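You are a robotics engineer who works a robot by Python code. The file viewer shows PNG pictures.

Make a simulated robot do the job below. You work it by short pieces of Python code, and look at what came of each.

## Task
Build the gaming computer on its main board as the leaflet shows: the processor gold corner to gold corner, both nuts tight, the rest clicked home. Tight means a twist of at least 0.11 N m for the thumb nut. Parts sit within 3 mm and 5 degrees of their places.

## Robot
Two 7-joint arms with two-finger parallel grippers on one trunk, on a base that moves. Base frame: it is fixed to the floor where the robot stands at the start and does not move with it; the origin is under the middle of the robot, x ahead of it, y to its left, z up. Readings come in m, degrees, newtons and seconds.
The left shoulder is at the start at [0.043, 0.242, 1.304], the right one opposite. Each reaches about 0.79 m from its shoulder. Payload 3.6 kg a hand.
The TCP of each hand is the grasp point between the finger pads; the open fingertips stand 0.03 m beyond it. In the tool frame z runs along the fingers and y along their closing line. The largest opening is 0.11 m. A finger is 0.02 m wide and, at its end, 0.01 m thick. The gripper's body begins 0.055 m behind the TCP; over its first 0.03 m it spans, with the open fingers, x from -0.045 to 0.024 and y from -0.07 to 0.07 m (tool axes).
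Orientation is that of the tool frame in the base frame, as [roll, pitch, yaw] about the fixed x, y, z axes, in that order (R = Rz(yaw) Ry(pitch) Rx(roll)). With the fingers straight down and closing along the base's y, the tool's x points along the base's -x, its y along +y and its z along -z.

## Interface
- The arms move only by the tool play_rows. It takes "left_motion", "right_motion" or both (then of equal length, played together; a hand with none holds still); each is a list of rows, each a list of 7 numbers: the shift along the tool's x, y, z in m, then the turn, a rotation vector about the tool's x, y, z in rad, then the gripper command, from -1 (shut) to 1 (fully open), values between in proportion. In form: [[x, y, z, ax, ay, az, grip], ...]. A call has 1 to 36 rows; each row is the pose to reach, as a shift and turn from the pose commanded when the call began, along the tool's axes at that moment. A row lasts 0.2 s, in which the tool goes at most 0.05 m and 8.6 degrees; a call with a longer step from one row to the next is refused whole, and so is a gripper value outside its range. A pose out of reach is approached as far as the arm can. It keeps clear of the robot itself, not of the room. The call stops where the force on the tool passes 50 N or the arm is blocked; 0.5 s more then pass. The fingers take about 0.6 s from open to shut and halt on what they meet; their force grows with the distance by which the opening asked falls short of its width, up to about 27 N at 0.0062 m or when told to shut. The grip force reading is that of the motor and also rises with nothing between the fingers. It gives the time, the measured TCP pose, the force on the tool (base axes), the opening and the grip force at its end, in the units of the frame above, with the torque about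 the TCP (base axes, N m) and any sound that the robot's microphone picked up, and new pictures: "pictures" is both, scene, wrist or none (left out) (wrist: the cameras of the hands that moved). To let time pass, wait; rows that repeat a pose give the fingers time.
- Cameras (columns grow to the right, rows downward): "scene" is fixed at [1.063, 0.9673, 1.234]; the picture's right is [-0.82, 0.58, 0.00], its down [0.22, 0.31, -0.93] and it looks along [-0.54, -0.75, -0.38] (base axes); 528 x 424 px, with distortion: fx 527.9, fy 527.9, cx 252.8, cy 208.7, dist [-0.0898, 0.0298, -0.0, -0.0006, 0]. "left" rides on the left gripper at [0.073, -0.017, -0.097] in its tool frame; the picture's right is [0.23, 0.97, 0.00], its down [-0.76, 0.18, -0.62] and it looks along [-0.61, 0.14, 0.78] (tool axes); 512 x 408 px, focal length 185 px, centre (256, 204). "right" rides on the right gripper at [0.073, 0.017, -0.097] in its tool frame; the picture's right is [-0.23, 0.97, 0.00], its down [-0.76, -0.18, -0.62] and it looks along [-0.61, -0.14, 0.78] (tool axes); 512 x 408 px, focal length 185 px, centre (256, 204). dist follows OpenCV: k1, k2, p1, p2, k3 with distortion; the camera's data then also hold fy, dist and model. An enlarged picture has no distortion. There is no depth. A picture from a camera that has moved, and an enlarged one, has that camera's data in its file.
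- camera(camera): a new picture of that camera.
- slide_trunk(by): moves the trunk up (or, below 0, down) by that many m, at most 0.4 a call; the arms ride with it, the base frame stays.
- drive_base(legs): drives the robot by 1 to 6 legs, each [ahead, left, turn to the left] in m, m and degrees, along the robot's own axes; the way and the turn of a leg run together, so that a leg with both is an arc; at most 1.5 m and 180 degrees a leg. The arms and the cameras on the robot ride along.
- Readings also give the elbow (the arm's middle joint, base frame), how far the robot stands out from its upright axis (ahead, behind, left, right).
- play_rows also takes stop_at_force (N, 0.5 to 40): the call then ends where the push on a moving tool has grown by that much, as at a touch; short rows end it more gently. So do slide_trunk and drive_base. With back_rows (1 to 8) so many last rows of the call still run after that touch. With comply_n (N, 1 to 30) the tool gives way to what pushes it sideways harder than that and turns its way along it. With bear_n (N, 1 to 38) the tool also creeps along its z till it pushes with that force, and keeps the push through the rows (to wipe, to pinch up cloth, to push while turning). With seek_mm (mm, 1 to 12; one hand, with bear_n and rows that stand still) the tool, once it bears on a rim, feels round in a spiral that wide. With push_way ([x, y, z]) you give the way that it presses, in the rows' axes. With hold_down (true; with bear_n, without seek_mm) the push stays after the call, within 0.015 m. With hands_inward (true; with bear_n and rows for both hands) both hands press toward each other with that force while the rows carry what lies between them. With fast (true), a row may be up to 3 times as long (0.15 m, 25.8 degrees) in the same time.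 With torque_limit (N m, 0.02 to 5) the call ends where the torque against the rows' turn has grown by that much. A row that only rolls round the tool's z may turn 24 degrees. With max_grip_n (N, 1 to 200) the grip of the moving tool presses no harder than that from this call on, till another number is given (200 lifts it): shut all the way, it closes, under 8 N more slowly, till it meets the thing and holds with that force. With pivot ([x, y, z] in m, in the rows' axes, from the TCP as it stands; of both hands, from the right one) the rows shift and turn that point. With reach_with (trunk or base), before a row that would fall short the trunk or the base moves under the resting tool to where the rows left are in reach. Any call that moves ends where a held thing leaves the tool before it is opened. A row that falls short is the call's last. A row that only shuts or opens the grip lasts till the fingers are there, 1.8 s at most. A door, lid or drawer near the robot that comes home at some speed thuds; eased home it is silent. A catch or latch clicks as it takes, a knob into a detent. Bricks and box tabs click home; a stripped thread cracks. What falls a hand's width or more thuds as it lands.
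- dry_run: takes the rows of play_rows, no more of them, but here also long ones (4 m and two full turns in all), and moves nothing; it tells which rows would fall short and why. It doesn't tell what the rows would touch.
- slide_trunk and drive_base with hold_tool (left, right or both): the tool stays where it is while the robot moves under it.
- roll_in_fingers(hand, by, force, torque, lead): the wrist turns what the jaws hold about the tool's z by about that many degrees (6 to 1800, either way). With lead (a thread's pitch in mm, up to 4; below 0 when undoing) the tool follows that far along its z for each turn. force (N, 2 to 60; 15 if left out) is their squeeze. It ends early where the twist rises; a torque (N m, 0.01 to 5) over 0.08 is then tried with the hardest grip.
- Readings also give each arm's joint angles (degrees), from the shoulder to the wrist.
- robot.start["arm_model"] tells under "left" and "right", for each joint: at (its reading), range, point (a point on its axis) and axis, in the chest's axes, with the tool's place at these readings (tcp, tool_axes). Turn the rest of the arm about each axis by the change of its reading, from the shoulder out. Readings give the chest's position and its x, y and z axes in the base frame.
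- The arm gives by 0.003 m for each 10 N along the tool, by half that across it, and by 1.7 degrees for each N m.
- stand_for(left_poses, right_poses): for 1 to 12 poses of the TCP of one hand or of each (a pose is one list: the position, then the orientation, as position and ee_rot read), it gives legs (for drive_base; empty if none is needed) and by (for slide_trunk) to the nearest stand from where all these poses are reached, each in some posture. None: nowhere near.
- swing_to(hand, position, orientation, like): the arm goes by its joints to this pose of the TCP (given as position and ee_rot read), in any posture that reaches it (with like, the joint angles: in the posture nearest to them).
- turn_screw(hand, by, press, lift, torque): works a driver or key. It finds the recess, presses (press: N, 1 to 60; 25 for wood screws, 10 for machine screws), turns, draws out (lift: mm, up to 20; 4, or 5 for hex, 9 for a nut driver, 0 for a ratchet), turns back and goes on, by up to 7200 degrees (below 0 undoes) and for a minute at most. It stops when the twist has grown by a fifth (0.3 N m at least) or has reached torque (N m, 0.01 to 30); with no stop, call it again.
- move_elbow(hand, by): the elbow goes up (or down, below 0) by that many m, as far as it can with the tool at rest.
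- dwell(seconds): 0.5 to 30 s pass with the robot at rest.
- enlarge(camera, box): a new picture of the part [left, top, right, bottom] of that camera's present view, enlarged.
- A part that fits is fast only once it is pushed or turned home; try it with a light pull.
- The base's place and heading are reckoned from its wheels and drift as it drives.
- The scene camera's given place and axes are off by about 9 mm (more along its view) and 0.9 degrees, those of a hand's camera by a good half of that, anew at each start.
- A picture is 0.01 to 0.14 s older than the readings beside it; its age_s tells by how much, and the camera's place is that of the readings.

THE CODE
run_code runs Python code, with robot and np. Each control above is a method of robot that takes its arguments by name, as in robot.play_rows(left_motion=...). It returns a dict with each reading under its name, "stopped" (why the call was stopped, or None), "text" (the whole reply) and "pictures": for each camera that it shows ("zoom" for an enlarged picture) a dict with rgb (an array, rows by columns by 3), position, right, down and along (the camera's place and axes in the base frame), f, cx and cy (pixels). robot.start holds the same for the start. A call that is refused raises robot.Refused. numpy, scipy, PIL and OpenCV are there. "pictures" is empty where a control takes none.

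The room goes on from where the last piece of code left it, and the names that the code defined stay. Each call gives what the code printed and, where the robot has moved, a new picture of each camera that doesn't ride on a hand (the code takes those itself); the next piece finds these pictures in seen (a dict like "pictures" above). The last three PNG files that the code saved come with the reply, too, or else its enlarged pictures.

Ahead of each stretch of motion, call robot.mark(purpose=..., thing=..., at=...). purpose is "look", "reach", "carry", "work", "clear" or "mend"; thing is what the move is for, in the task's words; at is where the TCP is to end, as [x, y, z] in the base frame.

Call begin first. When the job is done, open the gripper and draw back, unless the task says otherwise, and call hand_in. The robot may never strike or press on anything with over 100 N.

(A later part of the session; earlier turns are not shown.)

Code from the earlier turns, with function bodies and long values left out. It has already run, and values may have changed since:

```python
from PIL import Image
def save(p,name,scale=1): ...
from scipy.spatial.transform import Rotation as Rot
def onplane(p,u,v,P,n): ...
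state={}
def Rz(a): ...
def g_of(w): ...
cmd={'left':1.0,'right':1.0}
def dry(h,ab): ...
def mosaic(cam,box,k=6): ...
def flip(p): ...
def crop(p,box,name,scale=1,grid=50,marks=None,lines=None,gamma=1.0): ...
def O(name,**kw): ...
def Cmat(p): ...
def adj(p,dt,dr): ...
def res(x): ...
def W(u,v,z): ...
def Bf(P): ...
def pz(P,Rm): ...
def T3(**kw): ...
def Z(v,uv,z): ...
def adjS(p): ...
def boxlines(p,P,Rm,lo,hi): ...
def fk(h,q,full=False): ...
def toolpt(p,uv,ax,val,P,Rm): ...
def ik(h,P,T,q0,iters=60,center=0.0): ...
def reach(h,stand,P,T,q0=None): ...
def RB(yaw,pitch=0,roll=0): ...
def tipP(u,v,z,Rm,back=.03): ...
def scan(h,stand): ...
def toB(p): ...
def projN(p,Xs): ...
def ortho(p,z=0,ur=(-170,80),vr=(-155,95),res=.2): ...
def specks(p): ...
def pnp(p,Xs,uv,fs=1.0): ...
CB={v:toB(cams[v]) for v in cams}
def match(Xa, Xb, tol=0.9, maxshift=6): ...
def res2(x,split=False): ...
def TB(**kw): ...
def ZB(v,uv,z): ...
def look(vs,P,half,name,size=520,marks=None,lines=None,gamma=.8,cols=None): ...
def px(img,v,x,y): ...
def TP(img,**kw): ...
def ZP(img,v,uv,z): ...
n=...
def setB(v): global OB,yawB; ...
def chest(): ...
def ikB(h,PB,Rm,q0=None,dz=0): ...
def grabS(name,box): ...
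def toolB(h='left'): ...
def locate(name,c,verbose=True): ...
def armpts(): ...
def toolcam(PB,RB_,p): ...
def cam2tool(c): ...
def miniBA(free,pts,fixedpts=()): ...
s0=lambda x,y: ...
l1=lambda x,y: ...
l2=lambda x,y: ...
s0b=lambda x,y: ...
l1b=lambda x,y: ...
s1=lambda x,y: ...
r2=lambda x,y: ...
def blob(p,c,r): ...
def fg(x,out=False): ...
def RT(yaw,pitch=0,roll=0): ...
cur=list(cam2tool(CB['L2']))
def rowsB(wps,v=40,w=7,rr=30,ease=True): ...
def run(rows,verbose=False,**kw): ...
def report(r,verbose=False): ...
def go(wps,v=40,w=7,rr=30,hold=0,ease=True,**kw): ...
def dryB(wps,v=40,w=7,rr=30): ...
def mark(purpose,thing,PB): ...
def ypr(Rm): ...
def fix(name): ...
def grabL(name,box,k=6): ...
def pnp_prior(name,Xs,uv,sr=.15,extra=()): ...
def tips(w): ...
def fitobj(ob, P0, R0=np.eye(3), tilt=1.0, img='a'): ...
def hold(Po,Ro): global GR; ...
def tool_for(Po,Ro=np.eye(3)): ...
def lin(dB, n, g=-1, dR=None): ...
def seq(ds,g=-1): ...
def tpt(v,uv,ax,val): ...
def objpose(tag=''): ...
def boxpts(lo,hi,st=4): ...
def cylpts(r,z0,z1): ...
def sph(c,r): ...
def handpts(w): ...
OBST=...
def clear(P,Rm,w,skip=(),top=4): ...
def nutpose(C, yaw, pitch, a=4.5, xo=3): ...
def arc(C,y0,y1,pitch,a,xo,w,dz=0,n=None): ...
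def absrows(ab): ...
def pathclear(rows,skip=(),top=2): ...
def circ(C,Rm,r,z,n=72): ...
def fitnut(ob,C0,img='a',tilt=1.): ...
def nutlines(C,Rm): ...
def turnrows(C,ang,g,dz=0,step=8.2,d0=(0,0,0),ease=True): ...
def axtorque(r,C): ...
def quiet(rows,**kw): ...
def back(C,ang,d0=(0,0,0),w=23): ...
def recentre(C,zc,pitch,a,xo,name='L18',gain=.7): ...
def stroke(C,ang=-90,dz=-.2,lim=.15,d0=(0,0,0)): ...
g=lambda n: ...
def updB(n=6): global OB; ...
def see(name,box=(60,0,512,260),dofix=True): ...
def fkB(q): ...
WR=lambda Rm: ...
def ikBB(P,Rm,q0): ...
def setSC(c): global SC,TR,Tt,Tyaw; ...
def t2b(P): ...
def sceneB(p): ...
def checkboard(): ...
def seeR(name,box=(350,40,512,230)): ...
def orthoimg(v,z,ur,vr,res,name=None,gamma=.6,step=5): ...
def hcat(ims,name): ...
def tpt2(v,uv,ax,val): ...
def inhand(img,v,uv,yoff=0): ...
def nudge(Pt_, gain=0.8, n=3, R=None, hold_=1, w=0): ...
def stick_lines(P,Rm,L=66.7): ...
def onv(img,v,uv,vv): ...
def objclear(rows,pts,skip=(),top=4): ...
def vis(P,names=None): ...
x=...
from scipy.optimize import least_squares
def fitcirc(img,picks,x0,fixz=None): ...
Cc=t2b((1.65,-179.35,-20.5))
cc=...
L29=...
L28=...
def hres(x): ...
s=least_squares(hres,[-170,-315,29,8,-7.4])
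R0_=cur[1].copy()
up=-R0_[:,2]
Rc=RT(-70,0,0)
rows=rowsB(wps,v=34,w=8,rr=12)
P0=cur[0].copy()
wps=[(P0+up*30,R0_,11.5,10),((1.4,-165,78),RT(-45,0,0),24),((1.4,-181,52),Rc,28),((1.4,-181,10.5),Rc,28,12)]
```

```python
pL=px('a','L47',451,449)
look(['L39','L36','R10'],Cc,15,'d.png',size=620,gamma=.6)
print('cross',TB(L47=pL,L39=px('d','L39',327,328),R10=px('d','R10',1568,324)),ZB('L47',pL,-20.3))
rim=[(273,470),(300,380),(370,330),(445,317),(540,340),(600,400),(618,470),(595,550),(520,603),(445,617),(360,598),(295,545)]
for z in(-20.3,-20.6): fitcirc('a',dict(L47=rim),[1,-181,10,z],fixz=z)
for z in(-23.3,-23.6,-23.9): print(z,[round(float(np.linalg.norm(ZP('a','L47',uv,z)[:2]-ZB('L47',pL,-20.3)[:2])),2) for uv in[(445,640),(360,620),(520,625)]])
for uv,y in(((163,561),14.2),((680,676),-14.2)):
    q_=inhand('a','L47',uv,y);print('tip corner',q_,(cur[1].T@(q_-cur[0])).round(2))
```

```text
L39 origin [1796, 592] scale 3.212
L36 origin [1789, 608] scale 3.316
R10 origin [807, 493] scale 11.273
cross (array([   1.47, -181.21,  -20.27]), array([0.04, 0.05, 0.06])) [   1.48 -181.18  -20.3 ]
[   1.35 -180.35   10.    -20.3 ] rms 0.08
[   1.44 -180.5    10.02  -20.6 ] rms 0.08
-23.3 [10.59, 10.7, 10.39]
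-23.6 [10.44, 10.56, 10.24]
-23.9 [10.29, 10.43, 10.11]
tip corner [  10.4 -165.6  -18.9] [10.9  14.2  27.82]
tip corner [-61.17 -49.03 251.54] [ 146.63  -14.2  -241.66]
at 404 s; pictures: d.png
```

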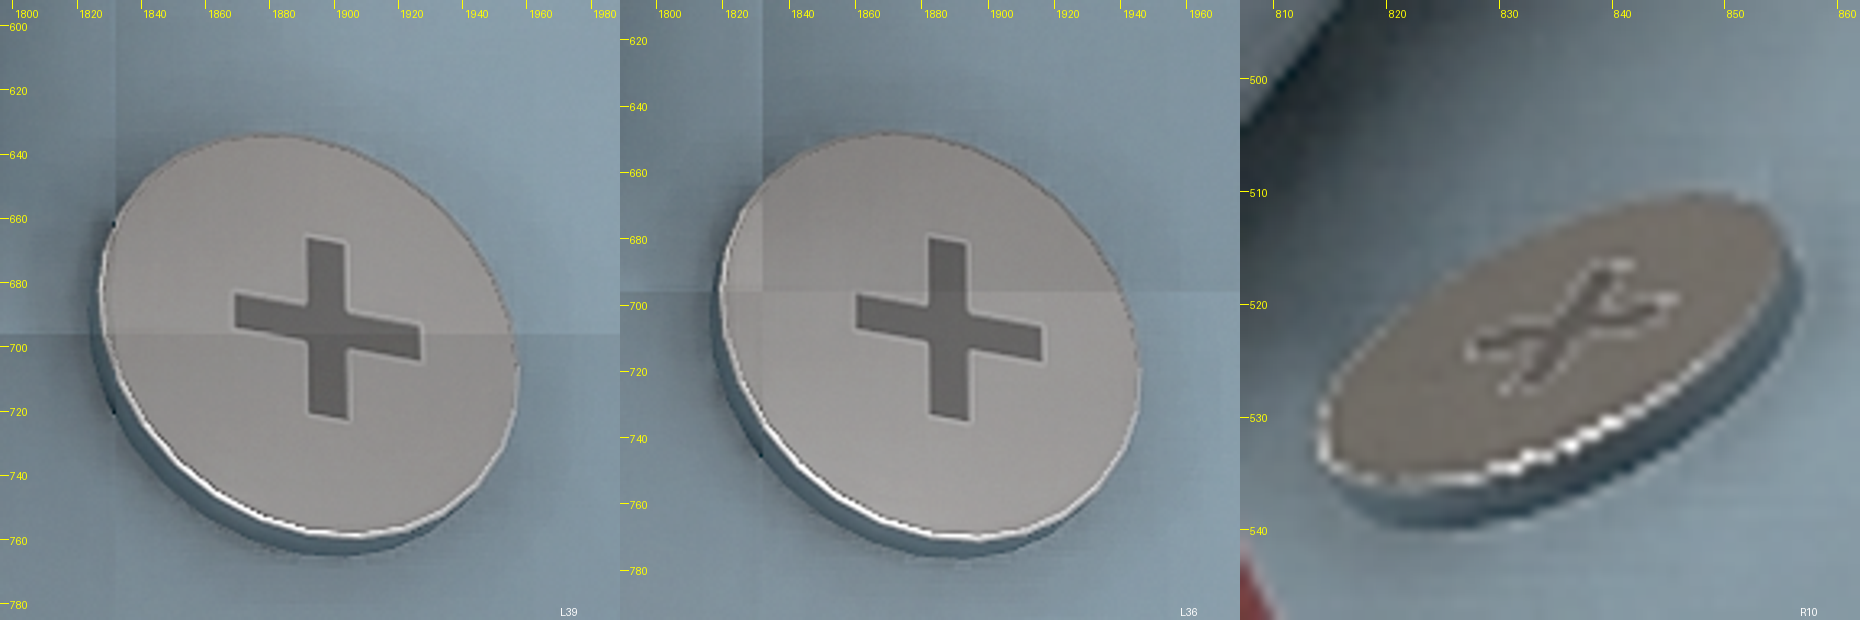

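```python
P1=np.array([1.35,-180.55,7.0]);R1=Rot.from_matrix(cur[1]).as_matrix()
Rlev=RT(ypr(cur[1])[0],0,0);R1=(Rot.from_rotvec(Rot.from_matrix(Rlev@cur[1].T).as_rotvec()*.7).as_matrix())@cur[1]
r=run(absrows([(P1,R1,25),(P1,R1,24),(P1,R1,0),(P1,R1,0)]),max_grip_n=12)
see('L48')
look(['L48'],(1.4,-180.5,-20.3),20,'a.png',size=900,gamma=.55)
```

```text
t 406.0 stopped: None | read [   1.4 -180.2    5.9] est [   1.3 -180.6    7. ] F [0.  0.  0.3] T [ 0.02 -0.01 -0.02] w 0.0188 gf 10.0 q [56.7, 32.0, -78.9, 48.8, 92.2, -74.3, -0.4] elbow [-190.  -13.  335.]
L48 specks 10 median err 0.33 spread [178.  86.]
seen [   1.61 -180.46    7.65] [-70.22  -0.14  -0.3 ] est was [   1.35 -180.55    7.  ] [-69.71  -0.1    0.11]
L48 origin [1403, 326] scale 2.932
at 406 s; pictures: scene, a.png
```

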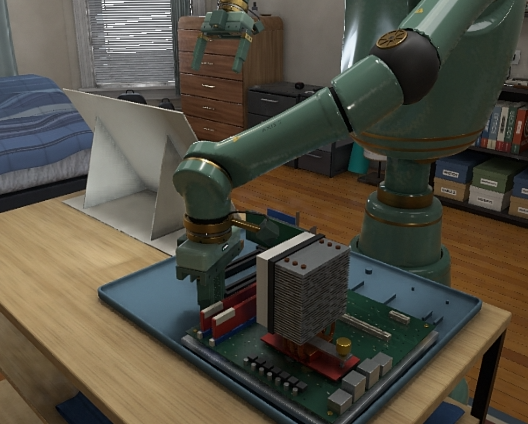

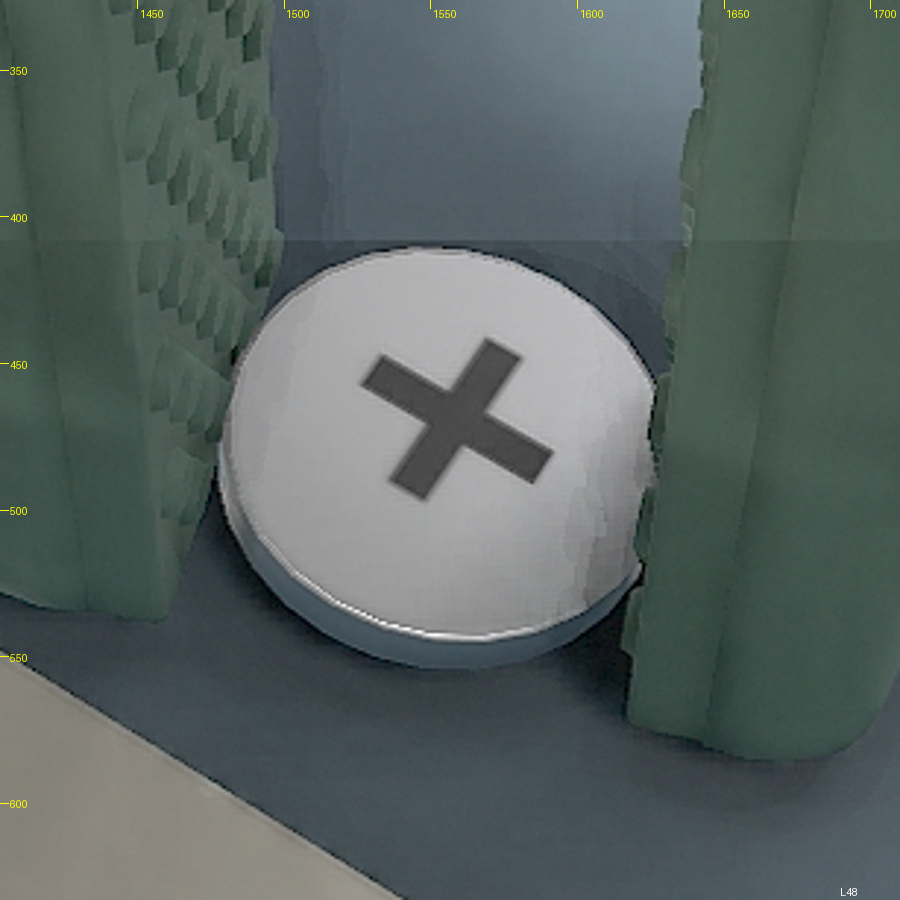

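```python
def ray(v,uv):
    p=CB[v];d=p['along']+p['right']*(uv[0]-p['cx'])/p['f']+p['down']*(uv[1]-p['cy'])/p['f'];return p['position'],d/np.linalg.norm(d)
def coinfit(img,v,top,bot=(),x0=None,th=3.2,rad=10.0):
    def res(x):
        n=Rot.from_rotvec([x[3],x[4],0]).apply([0,0,1.]);out=[]
        for pts,h in((top,0),(bot,th)):
            for uv in pts:
                c=x[:3]-n*h;Q=onplane(CB[v],*px(img,v,*uv),c,n);out.append(np.linalg.norm(Q-c)-rad)
        return out
    s=least_squares(res,x0);print('coin top centre',s.x[:3].round(2),'tilt',np.degrees(s.x[3:]).round(1),'rms %.3f'%np.sqrt(np.mean(s.fun**2)));return s.x
top=[(226,440),(235,365),(270,310),(330,266),(420,246),(500,256),(580,296),(640,360),(590,607),(540,630),(470,640),(400,631),(330,604),(270,556),(238,500)]
bot=[(222,500),(250,560),(300,618),(370,657),(450,669),(530,656),(590,622)]
x=coinfit('a','L48',top,bot,[1.5,-180.5,-20,0,0])
n=Rot.from_rotvec([x[3],x[4],0]).apply([0,0,1.]);print('in tool',(cur[1].T@(x[:3]-cur[0])).round(2),(cur[1].T@n).round(3))
look(['L47'],(1.4,-181,-20.3),26,'d.png',size=900,gamma=.6)
coinfit('d','L47',rim,[(445,640),(360,620),(520,625)],[1.5,-180.5,-20,0,0])
seeR('R13');look(['R12','R13'],(1.4,-181,-18),16,'b.png',size=800,gamma=.5)
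```

```text
Traceback (most recent call last):
  File "code148", line 13, in <module>
    x=coinfit('a','L48',top,bot,[1.5,-180.5,-20,0,0])
  File "code148", line 10, in coinfit
    s=least_squares(res,x0);print('coin top centre',s.x[:3].round(2),'tilt',np.degrees(s.x[3:]).round(1),'rms %.3f'%np.sqrt(np.mean(s.fun**2)));return s.x
  File "code148", line 8, in res
    c=x[:3]-n*h;Q=onplane(CB[v],*px(img,v,*uv),c,n);out.append(np.linalg.norm(Q-c)-rad)
                  ~~~~~~~^^^^^^^^^^^^^^^^^^^^^^^^^^
  File "code4", line 5, in onplane
    o,d=ray(p,u,v);return o+d*((P-o)@n)/(d@n)
        ~~~^^^^^^^
TypeError: ray() takes 2 positional arguments but 3 were given
at 406 s; pictures: none, as the robot has not moved
```

```python
import linecache,re
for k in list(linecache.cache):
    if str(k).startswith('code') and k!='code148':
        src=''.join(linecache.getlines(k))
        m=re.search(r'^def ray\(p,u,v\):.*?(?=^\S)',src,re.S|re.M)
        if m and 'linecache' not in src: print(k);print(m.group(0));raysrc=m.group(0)
exec(raysrc)
x=coinfit('a','L48',top,bot,[1.5,-180.5,-20,0,0])
n=Rot.from_rotvec([x[3],x[4],0]).apply([0,0,1.]);print('in tool',(cur[1].T@(x[:3]-cur[0])).round(2),(cur[1].T@n).round(3))
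look(['L47'],(1.4,-181,-20.3),26,'d.png',size=900,gamma=.6)
coinfit('d','L47',rim,[(445,640),(360,620),(520,625)],[1.5,-180.5,-20,0,0])
seeR('R13');look(['R12','R13'],(1.4,-181,-18),16,'b.png',size=800,gamma=.5)
```

```text
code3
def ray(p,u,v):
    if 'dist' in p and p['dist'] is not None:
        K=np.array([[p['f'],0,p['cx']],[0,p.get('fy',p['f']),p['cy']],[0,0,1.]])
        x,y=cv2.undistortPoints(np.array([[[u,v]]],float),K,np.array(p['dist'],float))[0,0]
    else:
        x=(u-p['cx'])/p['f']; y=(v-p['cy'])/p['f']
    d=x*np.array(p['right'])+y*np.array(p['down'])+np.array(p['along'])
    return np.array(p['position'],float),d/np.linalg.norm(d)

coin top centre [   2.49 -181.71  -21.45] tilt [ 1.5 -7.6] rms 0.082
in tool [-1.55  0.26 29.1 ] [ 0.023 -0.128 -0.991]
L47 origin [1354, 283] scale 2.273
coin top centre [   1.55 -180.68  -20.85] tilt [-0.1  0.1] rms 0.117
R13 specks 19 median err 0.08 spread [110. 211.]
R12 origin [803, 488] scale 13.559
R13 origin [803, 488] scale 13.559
at 406 s; pictures: d.png, b.png
```

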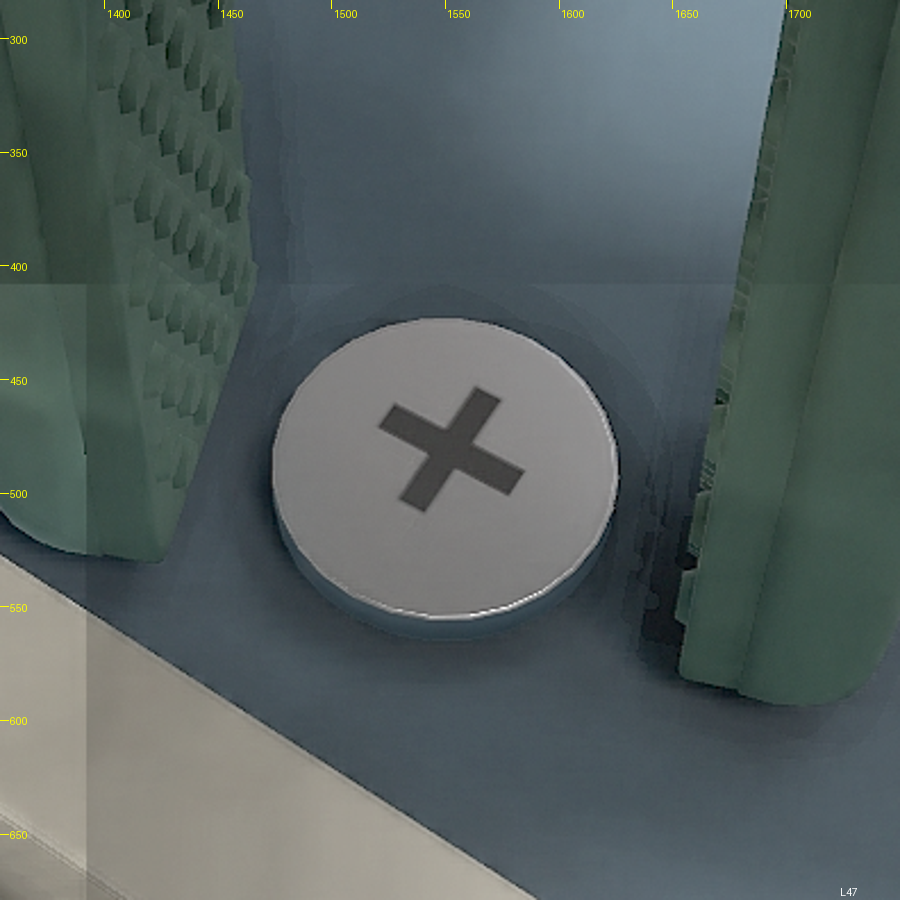

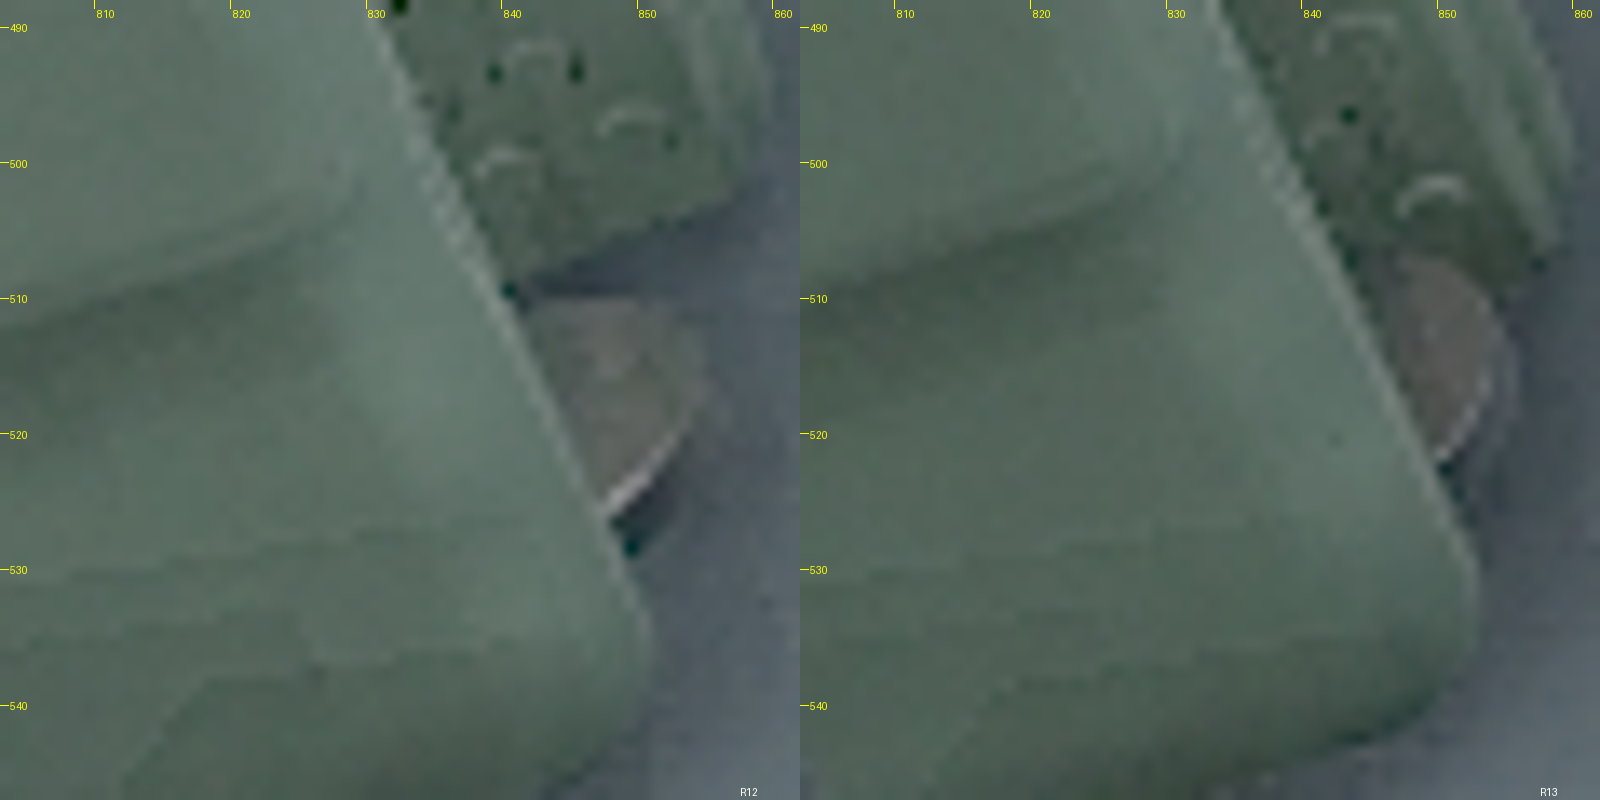

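```python
mark('mend','coin cell',(1.5,-180.5,6.6))
P0=cur[0].copy();R1=cur[1].copy();P1=P0+[0,0,-1.2]
r=run(absrows([(P0,R1,23),(P1,R1,23),(P1,R1,23),(P1,R1,0),(P1,R1,0)]),max_grip_n=7)
see('L49')
look(['L49'],(1.4,-180.5,-20.3),20,'a.png',size=900,gamma=.55)
```

```text
t 407.8 stopped: None | read [   2.4 -180.6    6. ] est [   1.6 -180.5    6.4] F [-0.8  0.1  1.6] T [-0.01  0.05 -0.03] w 0.0195 gf 5.5 q [56.6, 31.7, -78.8, 48.2, 92.5, -74.4, -0.6] elbow [-190.  -11.  334.]
L49 specks 10 median err 0.25 spread [178.  86.]
seen [   1.45 -180.67    6.97] [-69.97  -0.2   -0.06] est was [   1.61 -180.46    6.45] [-70.22  -0.14  -0.3 ]
L49 origin [1400, 323] scale 2.922
at 408 s; pictures: scene, a.png
```

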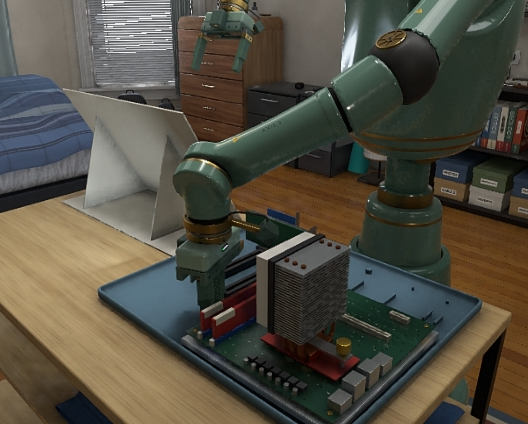

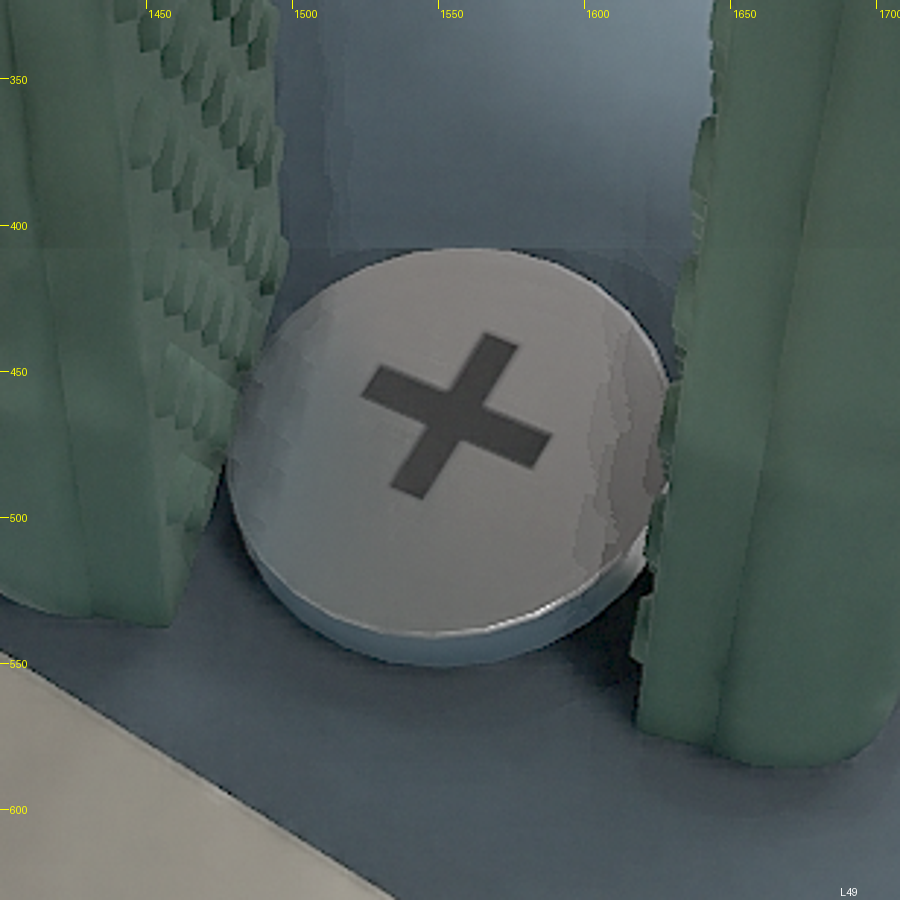

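```python
top=[(229,470),(243,385),(285,322),(360,270),(460,247),(540,259),(610,299),(660,368),(640,530),(600,575),(550,607),(490,629),(430,636),(360,627),(290,594),(245,540)]
bot=[(275,600),(330,643),(430,666),(510,654),(580,621),(635,577)]
x=coinfit('a','L49',top,bot,[1.5,-180.5,-20,0,0])
n=Rot.from_rotvec([x[3],x[4],0]).apply([0,0,1.]);print('in tool',(cur[1].T@(x[:3]-cur[0])).round(2),(cur[1].T@n).round(3))
seeR('R14');look(['R12','R14'],(1.4,-181,-18),16,'b.png',size=800,gamma=.5)
look(['L49'],(1.4,-180.5,-20.3),20,'c.png',size=900,gamma=.55,lines=[[x[:3]+Rot.from_rotvec([x[3],x[4],0]).apply([10*np.cos(a),10*np.sin(a),h]) for a in np.linspace(0,6.29,40)] for h in(0,-3.2)])
```

```text
coin top centre [   2.46 -181.57  -21.1 ] tilt [-5.5  7.1] rms 0.118
in tool [-1.28  0.62 28.07] [ 0.051  0.15  -0.987]
R14 specks 19 median err 0.05 spread [116. 211.]
R12 origin [803, 488] scale 13.559
R14 origin [804, 488] scale 13.559
L49 origin [1400, 323] scale 2.922
at 408 s; pictures: b.png, c.png
```

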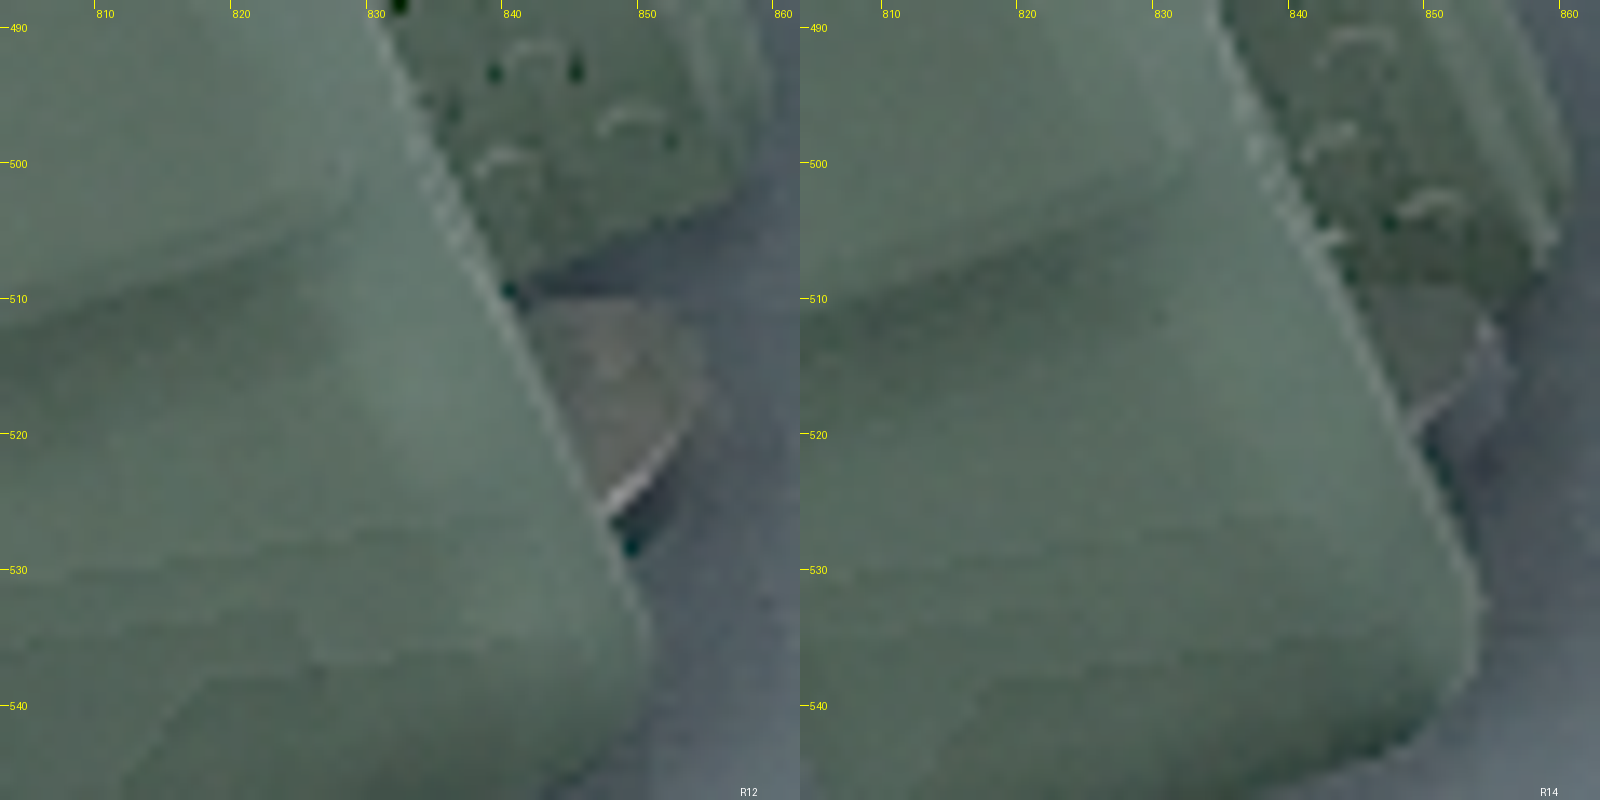

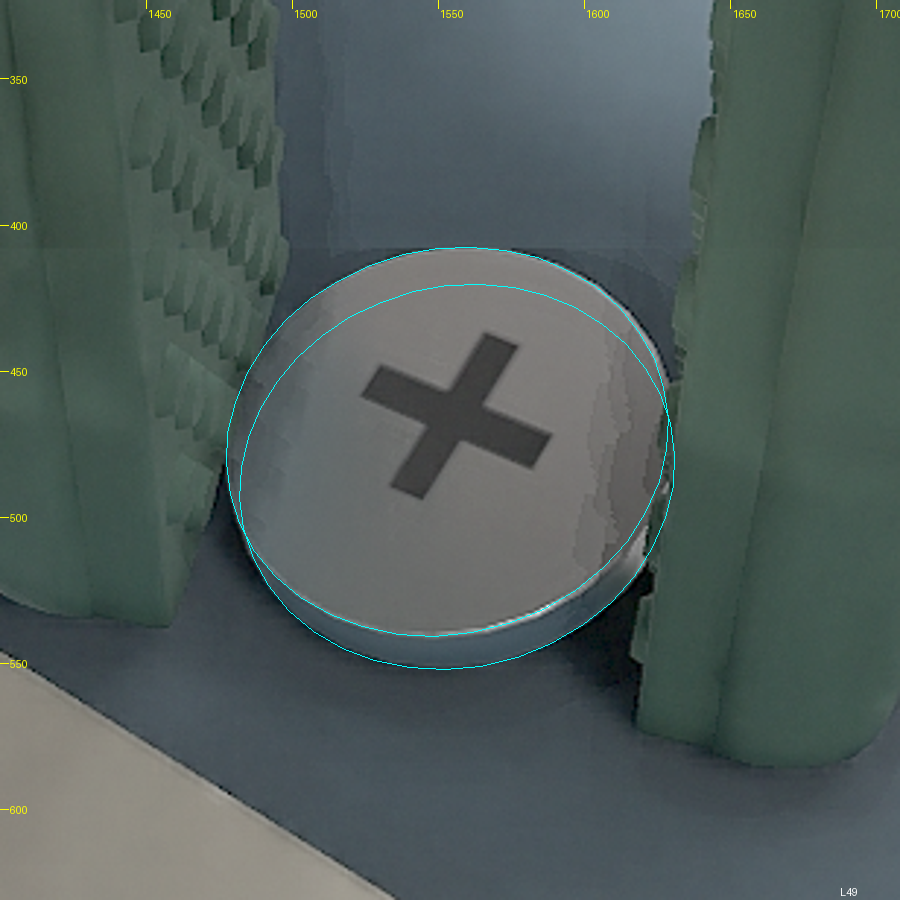

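```python
mark('carry','coin cell',(-145.3,-60,36))
r=run(seq([(0,0,2),(0,0,6),(0,0,10)]))
see('L50')
look(['L50'],cur[0]+cur[1]@[0,0,27.5],20,'a.png',size=900,gamma=.55)
```

```text
t 408.7 stopped: None | read [   0.6 -182.    15.6] est [   1.4 -180.7   17. ] F [0.3 0.6 0.3] T [ 0.01 -0.   -0.02] w 0.0194 gf 6.1 q [58.2, 33.7, -81.2, 52.0, 93.6, -74.8, 2.0] elbow [-185.   -4.  340.]
L50 specks 11 median err 0.32 spread [178.  94.]
seen [   0.65 -180.87   16.54] [-69.94  -0.08  -0.27] est was [   1.45 -180.67   16.97] [-69.97  -0.2   -0.06]
L50 origin [1400, 324] scale 2.922
at 409 s; pictures: scene, a.png
```

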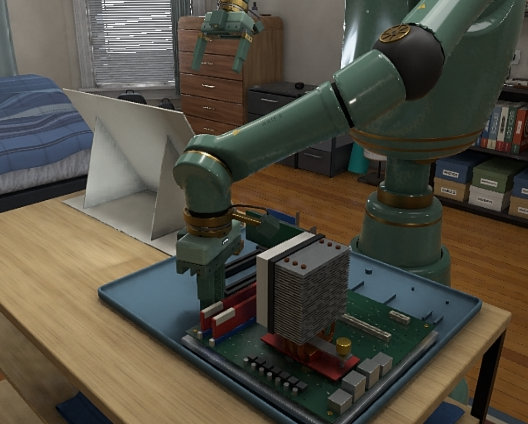

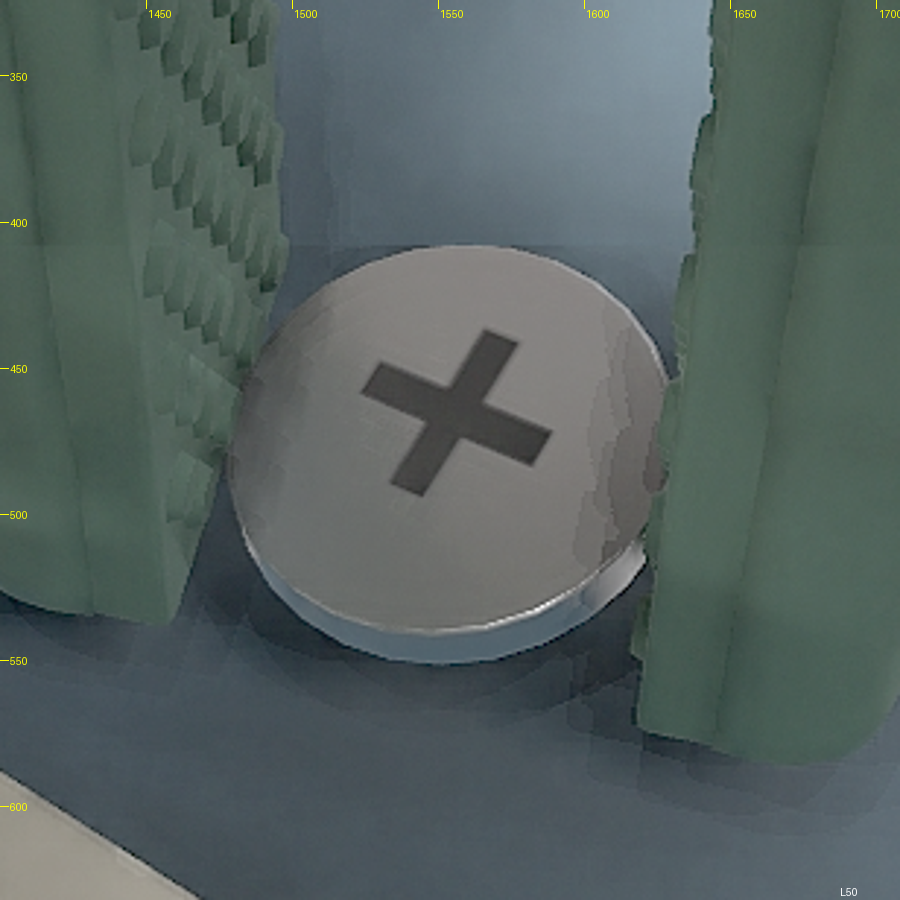

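```python
ncoin=np.array([0.04,0.15,-0.988]);ctop=np.array([0.1,0.3,25.8]);cbot=ctop-3.2*ncoin;print(cbot)
HOLD_C=np.array([-145.3,-60.03])
Rc=RT(-70,0,0)
Pc=np.r_[HOLD_C,0]-Rc@np.r_[cbot[:2],0];Pc[2]=36.5;print(Pc)
wps=[((0,-181,50),Rc,0,14),((-92,-170,56),Rc,0),(Pc+[0,0,20],Rc,0),(Pc,Rc,0,9)]
rows=rowsB(wps,v=30,rr=25);HELD=20
pathclear(rows,top=3);print(len(rows),robot.dry_run(left_motion=rows)['text'])
mark('carry','coin cell',Pc)
r=run(rows+[rows[-1]])
see('L51')
look(['L51'],(-145.3,-60,5),20,'a.png',size=900,gamma=.55)
seeR('R15');grabS('S25',[290,270,400,360]);look(['R15','S25'],(-145.3,-60,5),22,'b.png',size=800,gamma=.5)
```

```text
[-0.028  -0.18   28.9616]
[-145.1404  -59.9421   36.5   ]
clearance [(6.5, 'tips', 'board', 13), (8.3, 'tips', 'board', 0), (9.1, 'tips', 'board', 12), (9.3, 'tips', 'board', 1), (12.7, 'tips', 'atx', 4)]
14 every row is in reach
t 411.8 stopped: None | read [-145.6  -61.8   36.2] est [-145.1  -59.9   36.5] F [0.2 0.3 0.2] T [0.01 0.01 0.  ] w 0.0194 gf 6.1 q [48.1, 66.2, -87.5, 104.2, 78.5, -68.0, 25.9] elbow [-222.  161.  389.]
L51 specks 45 median err 0.15 spread [154. 194.]
seen [-145.86  -59.36   36.65] [-69.92  -0.05   0.31] est was [-145.14  -59.94   36.5 ] [-70.  -0.   0.]
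L51 origin [1401, 338] scale 3.000
R15 specks 23 median err 0.06 spread [122. 186.]
R15 origin [274, 712] scale 7.407
S25 origin [194, 36] scale 4.678
at 412 s; pictures: scene, a.png, b.png
```

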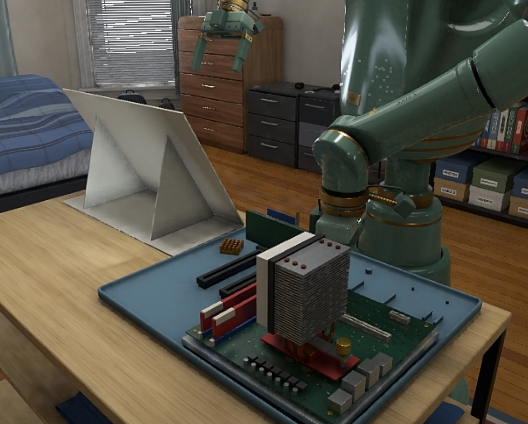

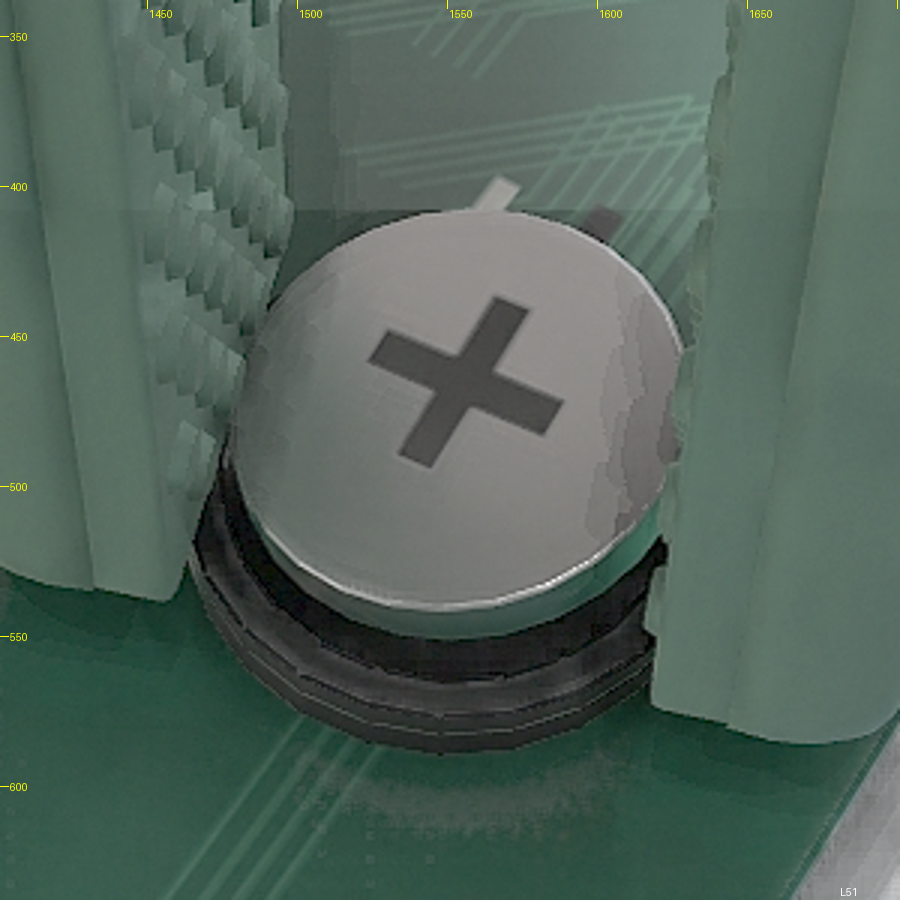

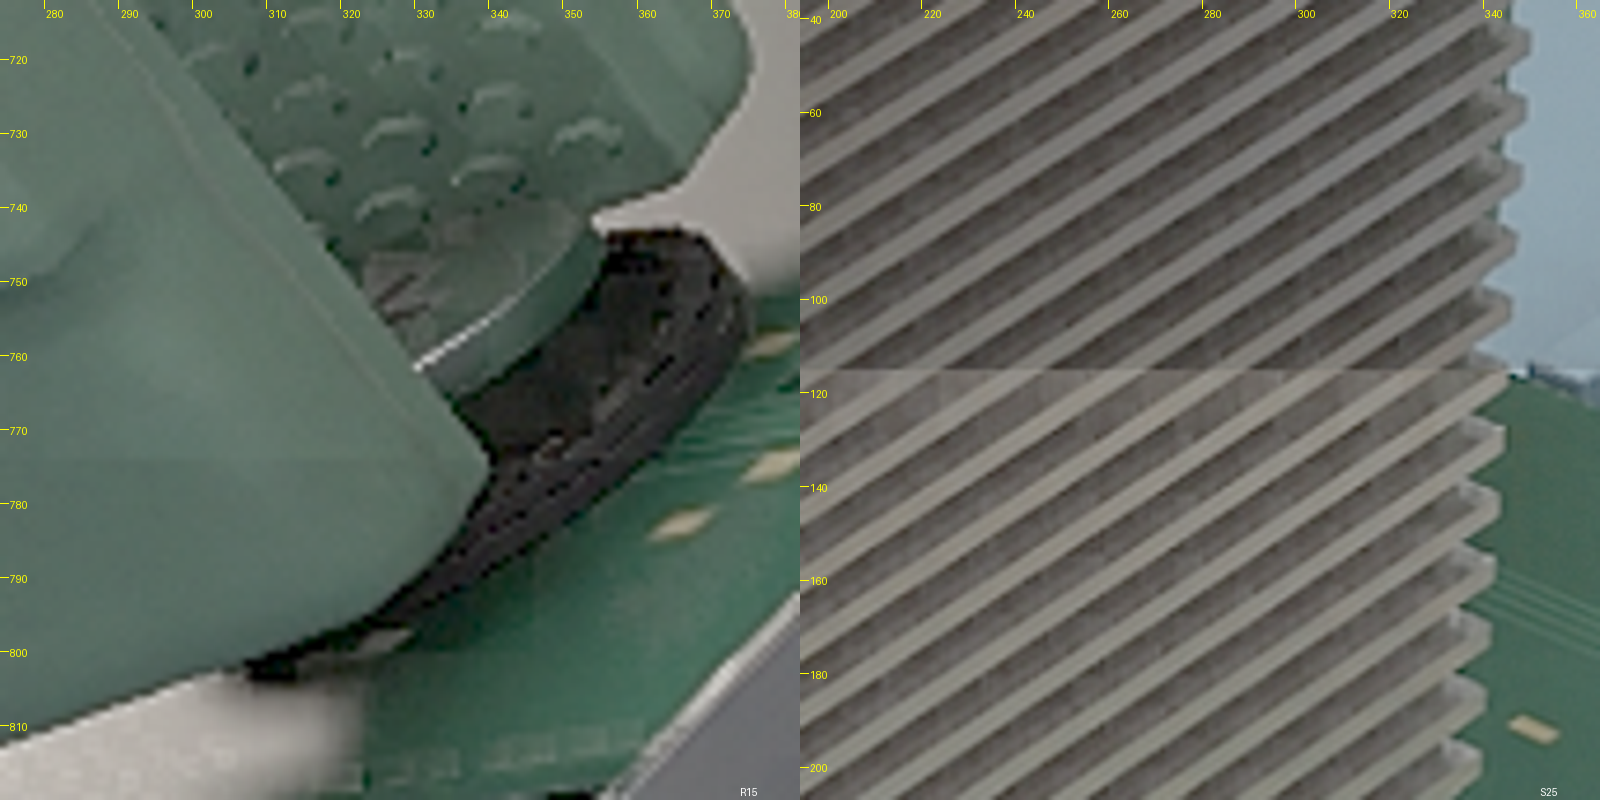

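```python
def coinfit2(sets,x0,th=3.2):
    def res(x):
        n=Rot.from_rotvec([x[3],x[4],0]).apply([0,0,1.]);out=[]
        for img,v,top,bot,wt in sets:
            for pts,h in((top,0),(bot,th)):
                for uv in pts:
                    c=x[:3]-n*h;Q=onplane(CB[v],*px(img,v,*uv),c,n);out.append(wt*(np.linalg.norm(Q-c)-x[5]))
        return out
    s=least_squares(res,x0);n=Rot.from_rotvec([s.x[3],s.x[4],0]).apply([0,0,1.]);cb=s.x[:3]-n*th
    print('top',s.x[:3].round(2),'bottom',cb.round(2),'tilt',np.degrees(s.x[3:5]).round(1),'r %.2f rms %.3f'%(s.x[5],np.sqrt(np.mean(s.fun**2))),'bottom in tool',(cur[1].T@(cb-cur[0])).round(2));return s.x,cb,n
topL=[(231,450),(243,365),(280,300),(360,236),(470,209),(550,220),(620,259),(675,335),(660,495),(615,548),(560,585),(500,604),(440,610),(370,601),(300,566),(250,512)]
botL=[(290,578),(340,617),(440,639),(520,627),(590,594),(650,550)]
x,cb,n=coinfit2([('a','L51',topL,botL,1),('b','R15',[(490,200),(545,200),(578,218),(565,248),(520,298),(470,335),(417,370)],[(606,255),(575,300),(520,352),(455,397)],.4)],[-145.8,-59.3,10.8,0,0,10])
print('holder rim from L51');fitcirc('a',dict(L51=[(222,500),(250,575),(310,635),(400,676),(470,683),(560,662),(630,618)]),[-145,-60,10.4,3.5],fixz=3.5)
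print([round(float(np.linalg.norm(ZP('a','L51',uv,3.5)[:2]-HOLD_C)),2) for uv in [(222,500),(250,575),(310,635),(400,676),(470,683),(560,662),(630,618)]])
```

```text
top [-145.74  -59.35   10.61] bottom [-146.07  -59.6     7.43] tilt [-4.4  5.8] r 9.84 rms 0.195 bottom in tool [-0.17 -0.11 29.22]
holder rim from L51
[-145.36  -60.17   10.56    3.5 ] rms 0.03
[10.41, 10.42, 10.36, 10.46, 10.52, 10.5, 10.6]
at 412 s; pictures: none, as the robot has not moved
```

```python
GR=(cur[1].T@(cb-cur[0]),cur[1].T)
nudge((*HOLD_C,5.4),gain=.8)
see('L52');objpose()
look(['L52'],(-145.3,-60,5),20,'a.png',size=900,gamma=.55)
```

```text
t 412.7 stopped: None | read [-144.   -61.2   35.3] est [-145.2  -59.7   34.6] F [ 0.3  0.8 -0.7] T [-0.01 -0.03 -0.01] w 0.0194 gf 6.1 q [48.1, 65.9, -87.5, 103.5, 78.5, -67.8, 25.4] elbow [-223.  159.  386.]
L52 specks 45 median err 0.15 spread [154. 194.]
seen [-143.83  -59.8    34.82] [-69.93  -0.04   0.28] est was [-145.25  -59.71   34.62] [-69.92  -0.05   0.31]
 object [-144.01  -60.03    5.6 ] [ 0.   -0.04 -0.01]
L52 origin [1411, 338] scale 2.951
at 413 s; pictures: scene, a.png
```

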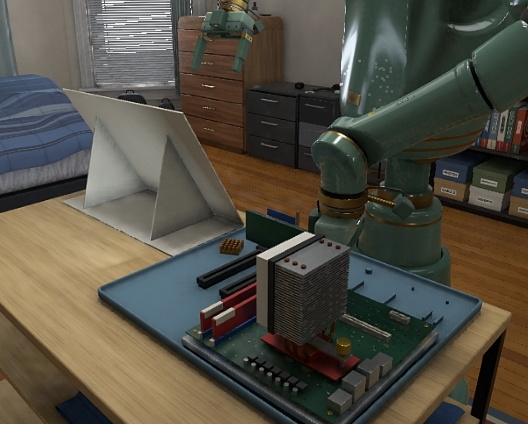

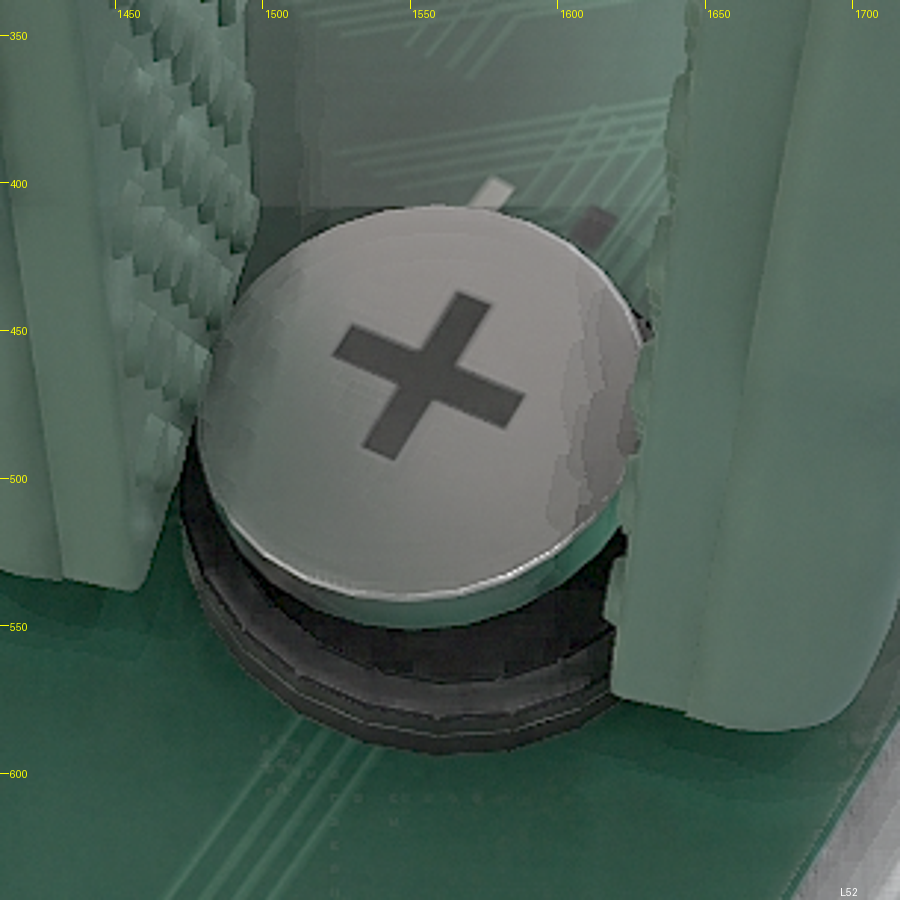

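```python
nudge((*HOLD_C,5.3),gain=.6)
see('L53');objpose()
look(['L53'],(-145.3,-60,5),20,'a.png',size=700,gamma=.55)
```

```text
t 413.6 stopped: None | read [-144.7  -60.6   33.3] est [-144.6  -59.8   34.5] F [-1.2 -0.9  0.6] T [-0.02 -0.02 -0.02] w 0.0194 gf 6.3 q [47.9, 66.0, -87.5, 103.6, 78.4, -67.7, 25.5] elbow [-225.  160.  386.]
L53 specks 45 median err 0.18 spread [154. 194.]
seen [-144.36  -59.23   34.46] [-69.92  -0.04   0.26] est was [-144.59  -59.8    34.52] [-69.92  -0.04   0.3 ]
 object [-144.53  -59.46    5.23] [ 0.01 -0.05 -0.  ]
L53 origin [1410, 332] scale 2.303
at 414 s; pictures: scene, a.png
```

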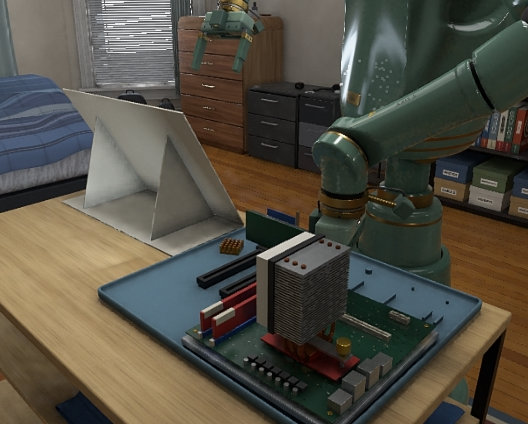

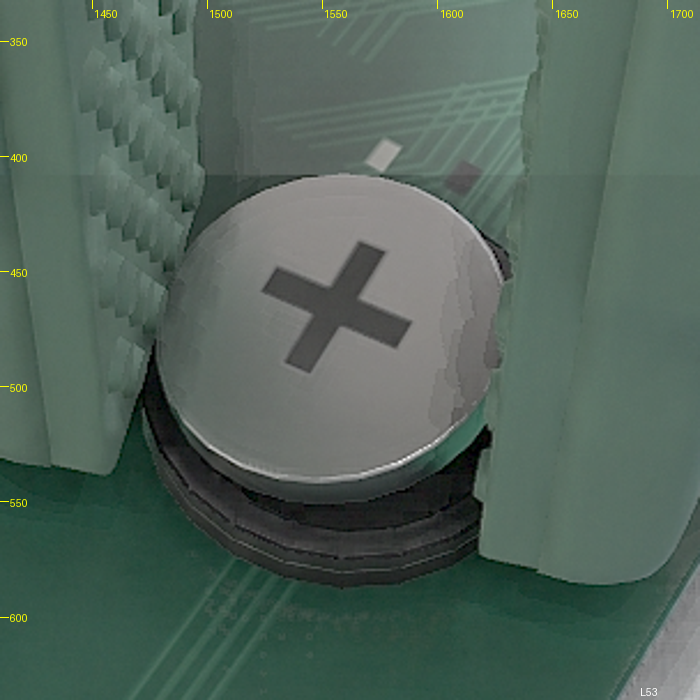

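```python
nudge((*HOLD_C,5.1),gain=.8)
see('L54');objpose()
look(['L54'],(-145.3,-60,5),20,'a.png',size=700,gamma=.55)
```

```text
t 414.5 stopped: None | read [-146.2  -62.3   33.8] est [-144.9  -59.7   34.3] F [0.2 0.3 0.6] T [ 0.02 -0.02 -0.01] w 0.0194 gf 5.3 q [47.9, 66.0, -87.5, 103.8, 78.1, -67.7, 25.8] elbow [-222.  163.  387.]
L54 specks 45 median err 0.18 spread [154. 194.]
seen [-145.43  -59.82   34.43] [-69.94   0.     0.22] est was [-144.95  -59.68   34.32] [-69.92  -0.05   0.3 ]
 object [-145.58  -60.06    5.21] [-0.01 -0.1  -0.02]
L54 origin [1401, 331] scale 2.303
at 415 s; pictures: scene, a.png
```

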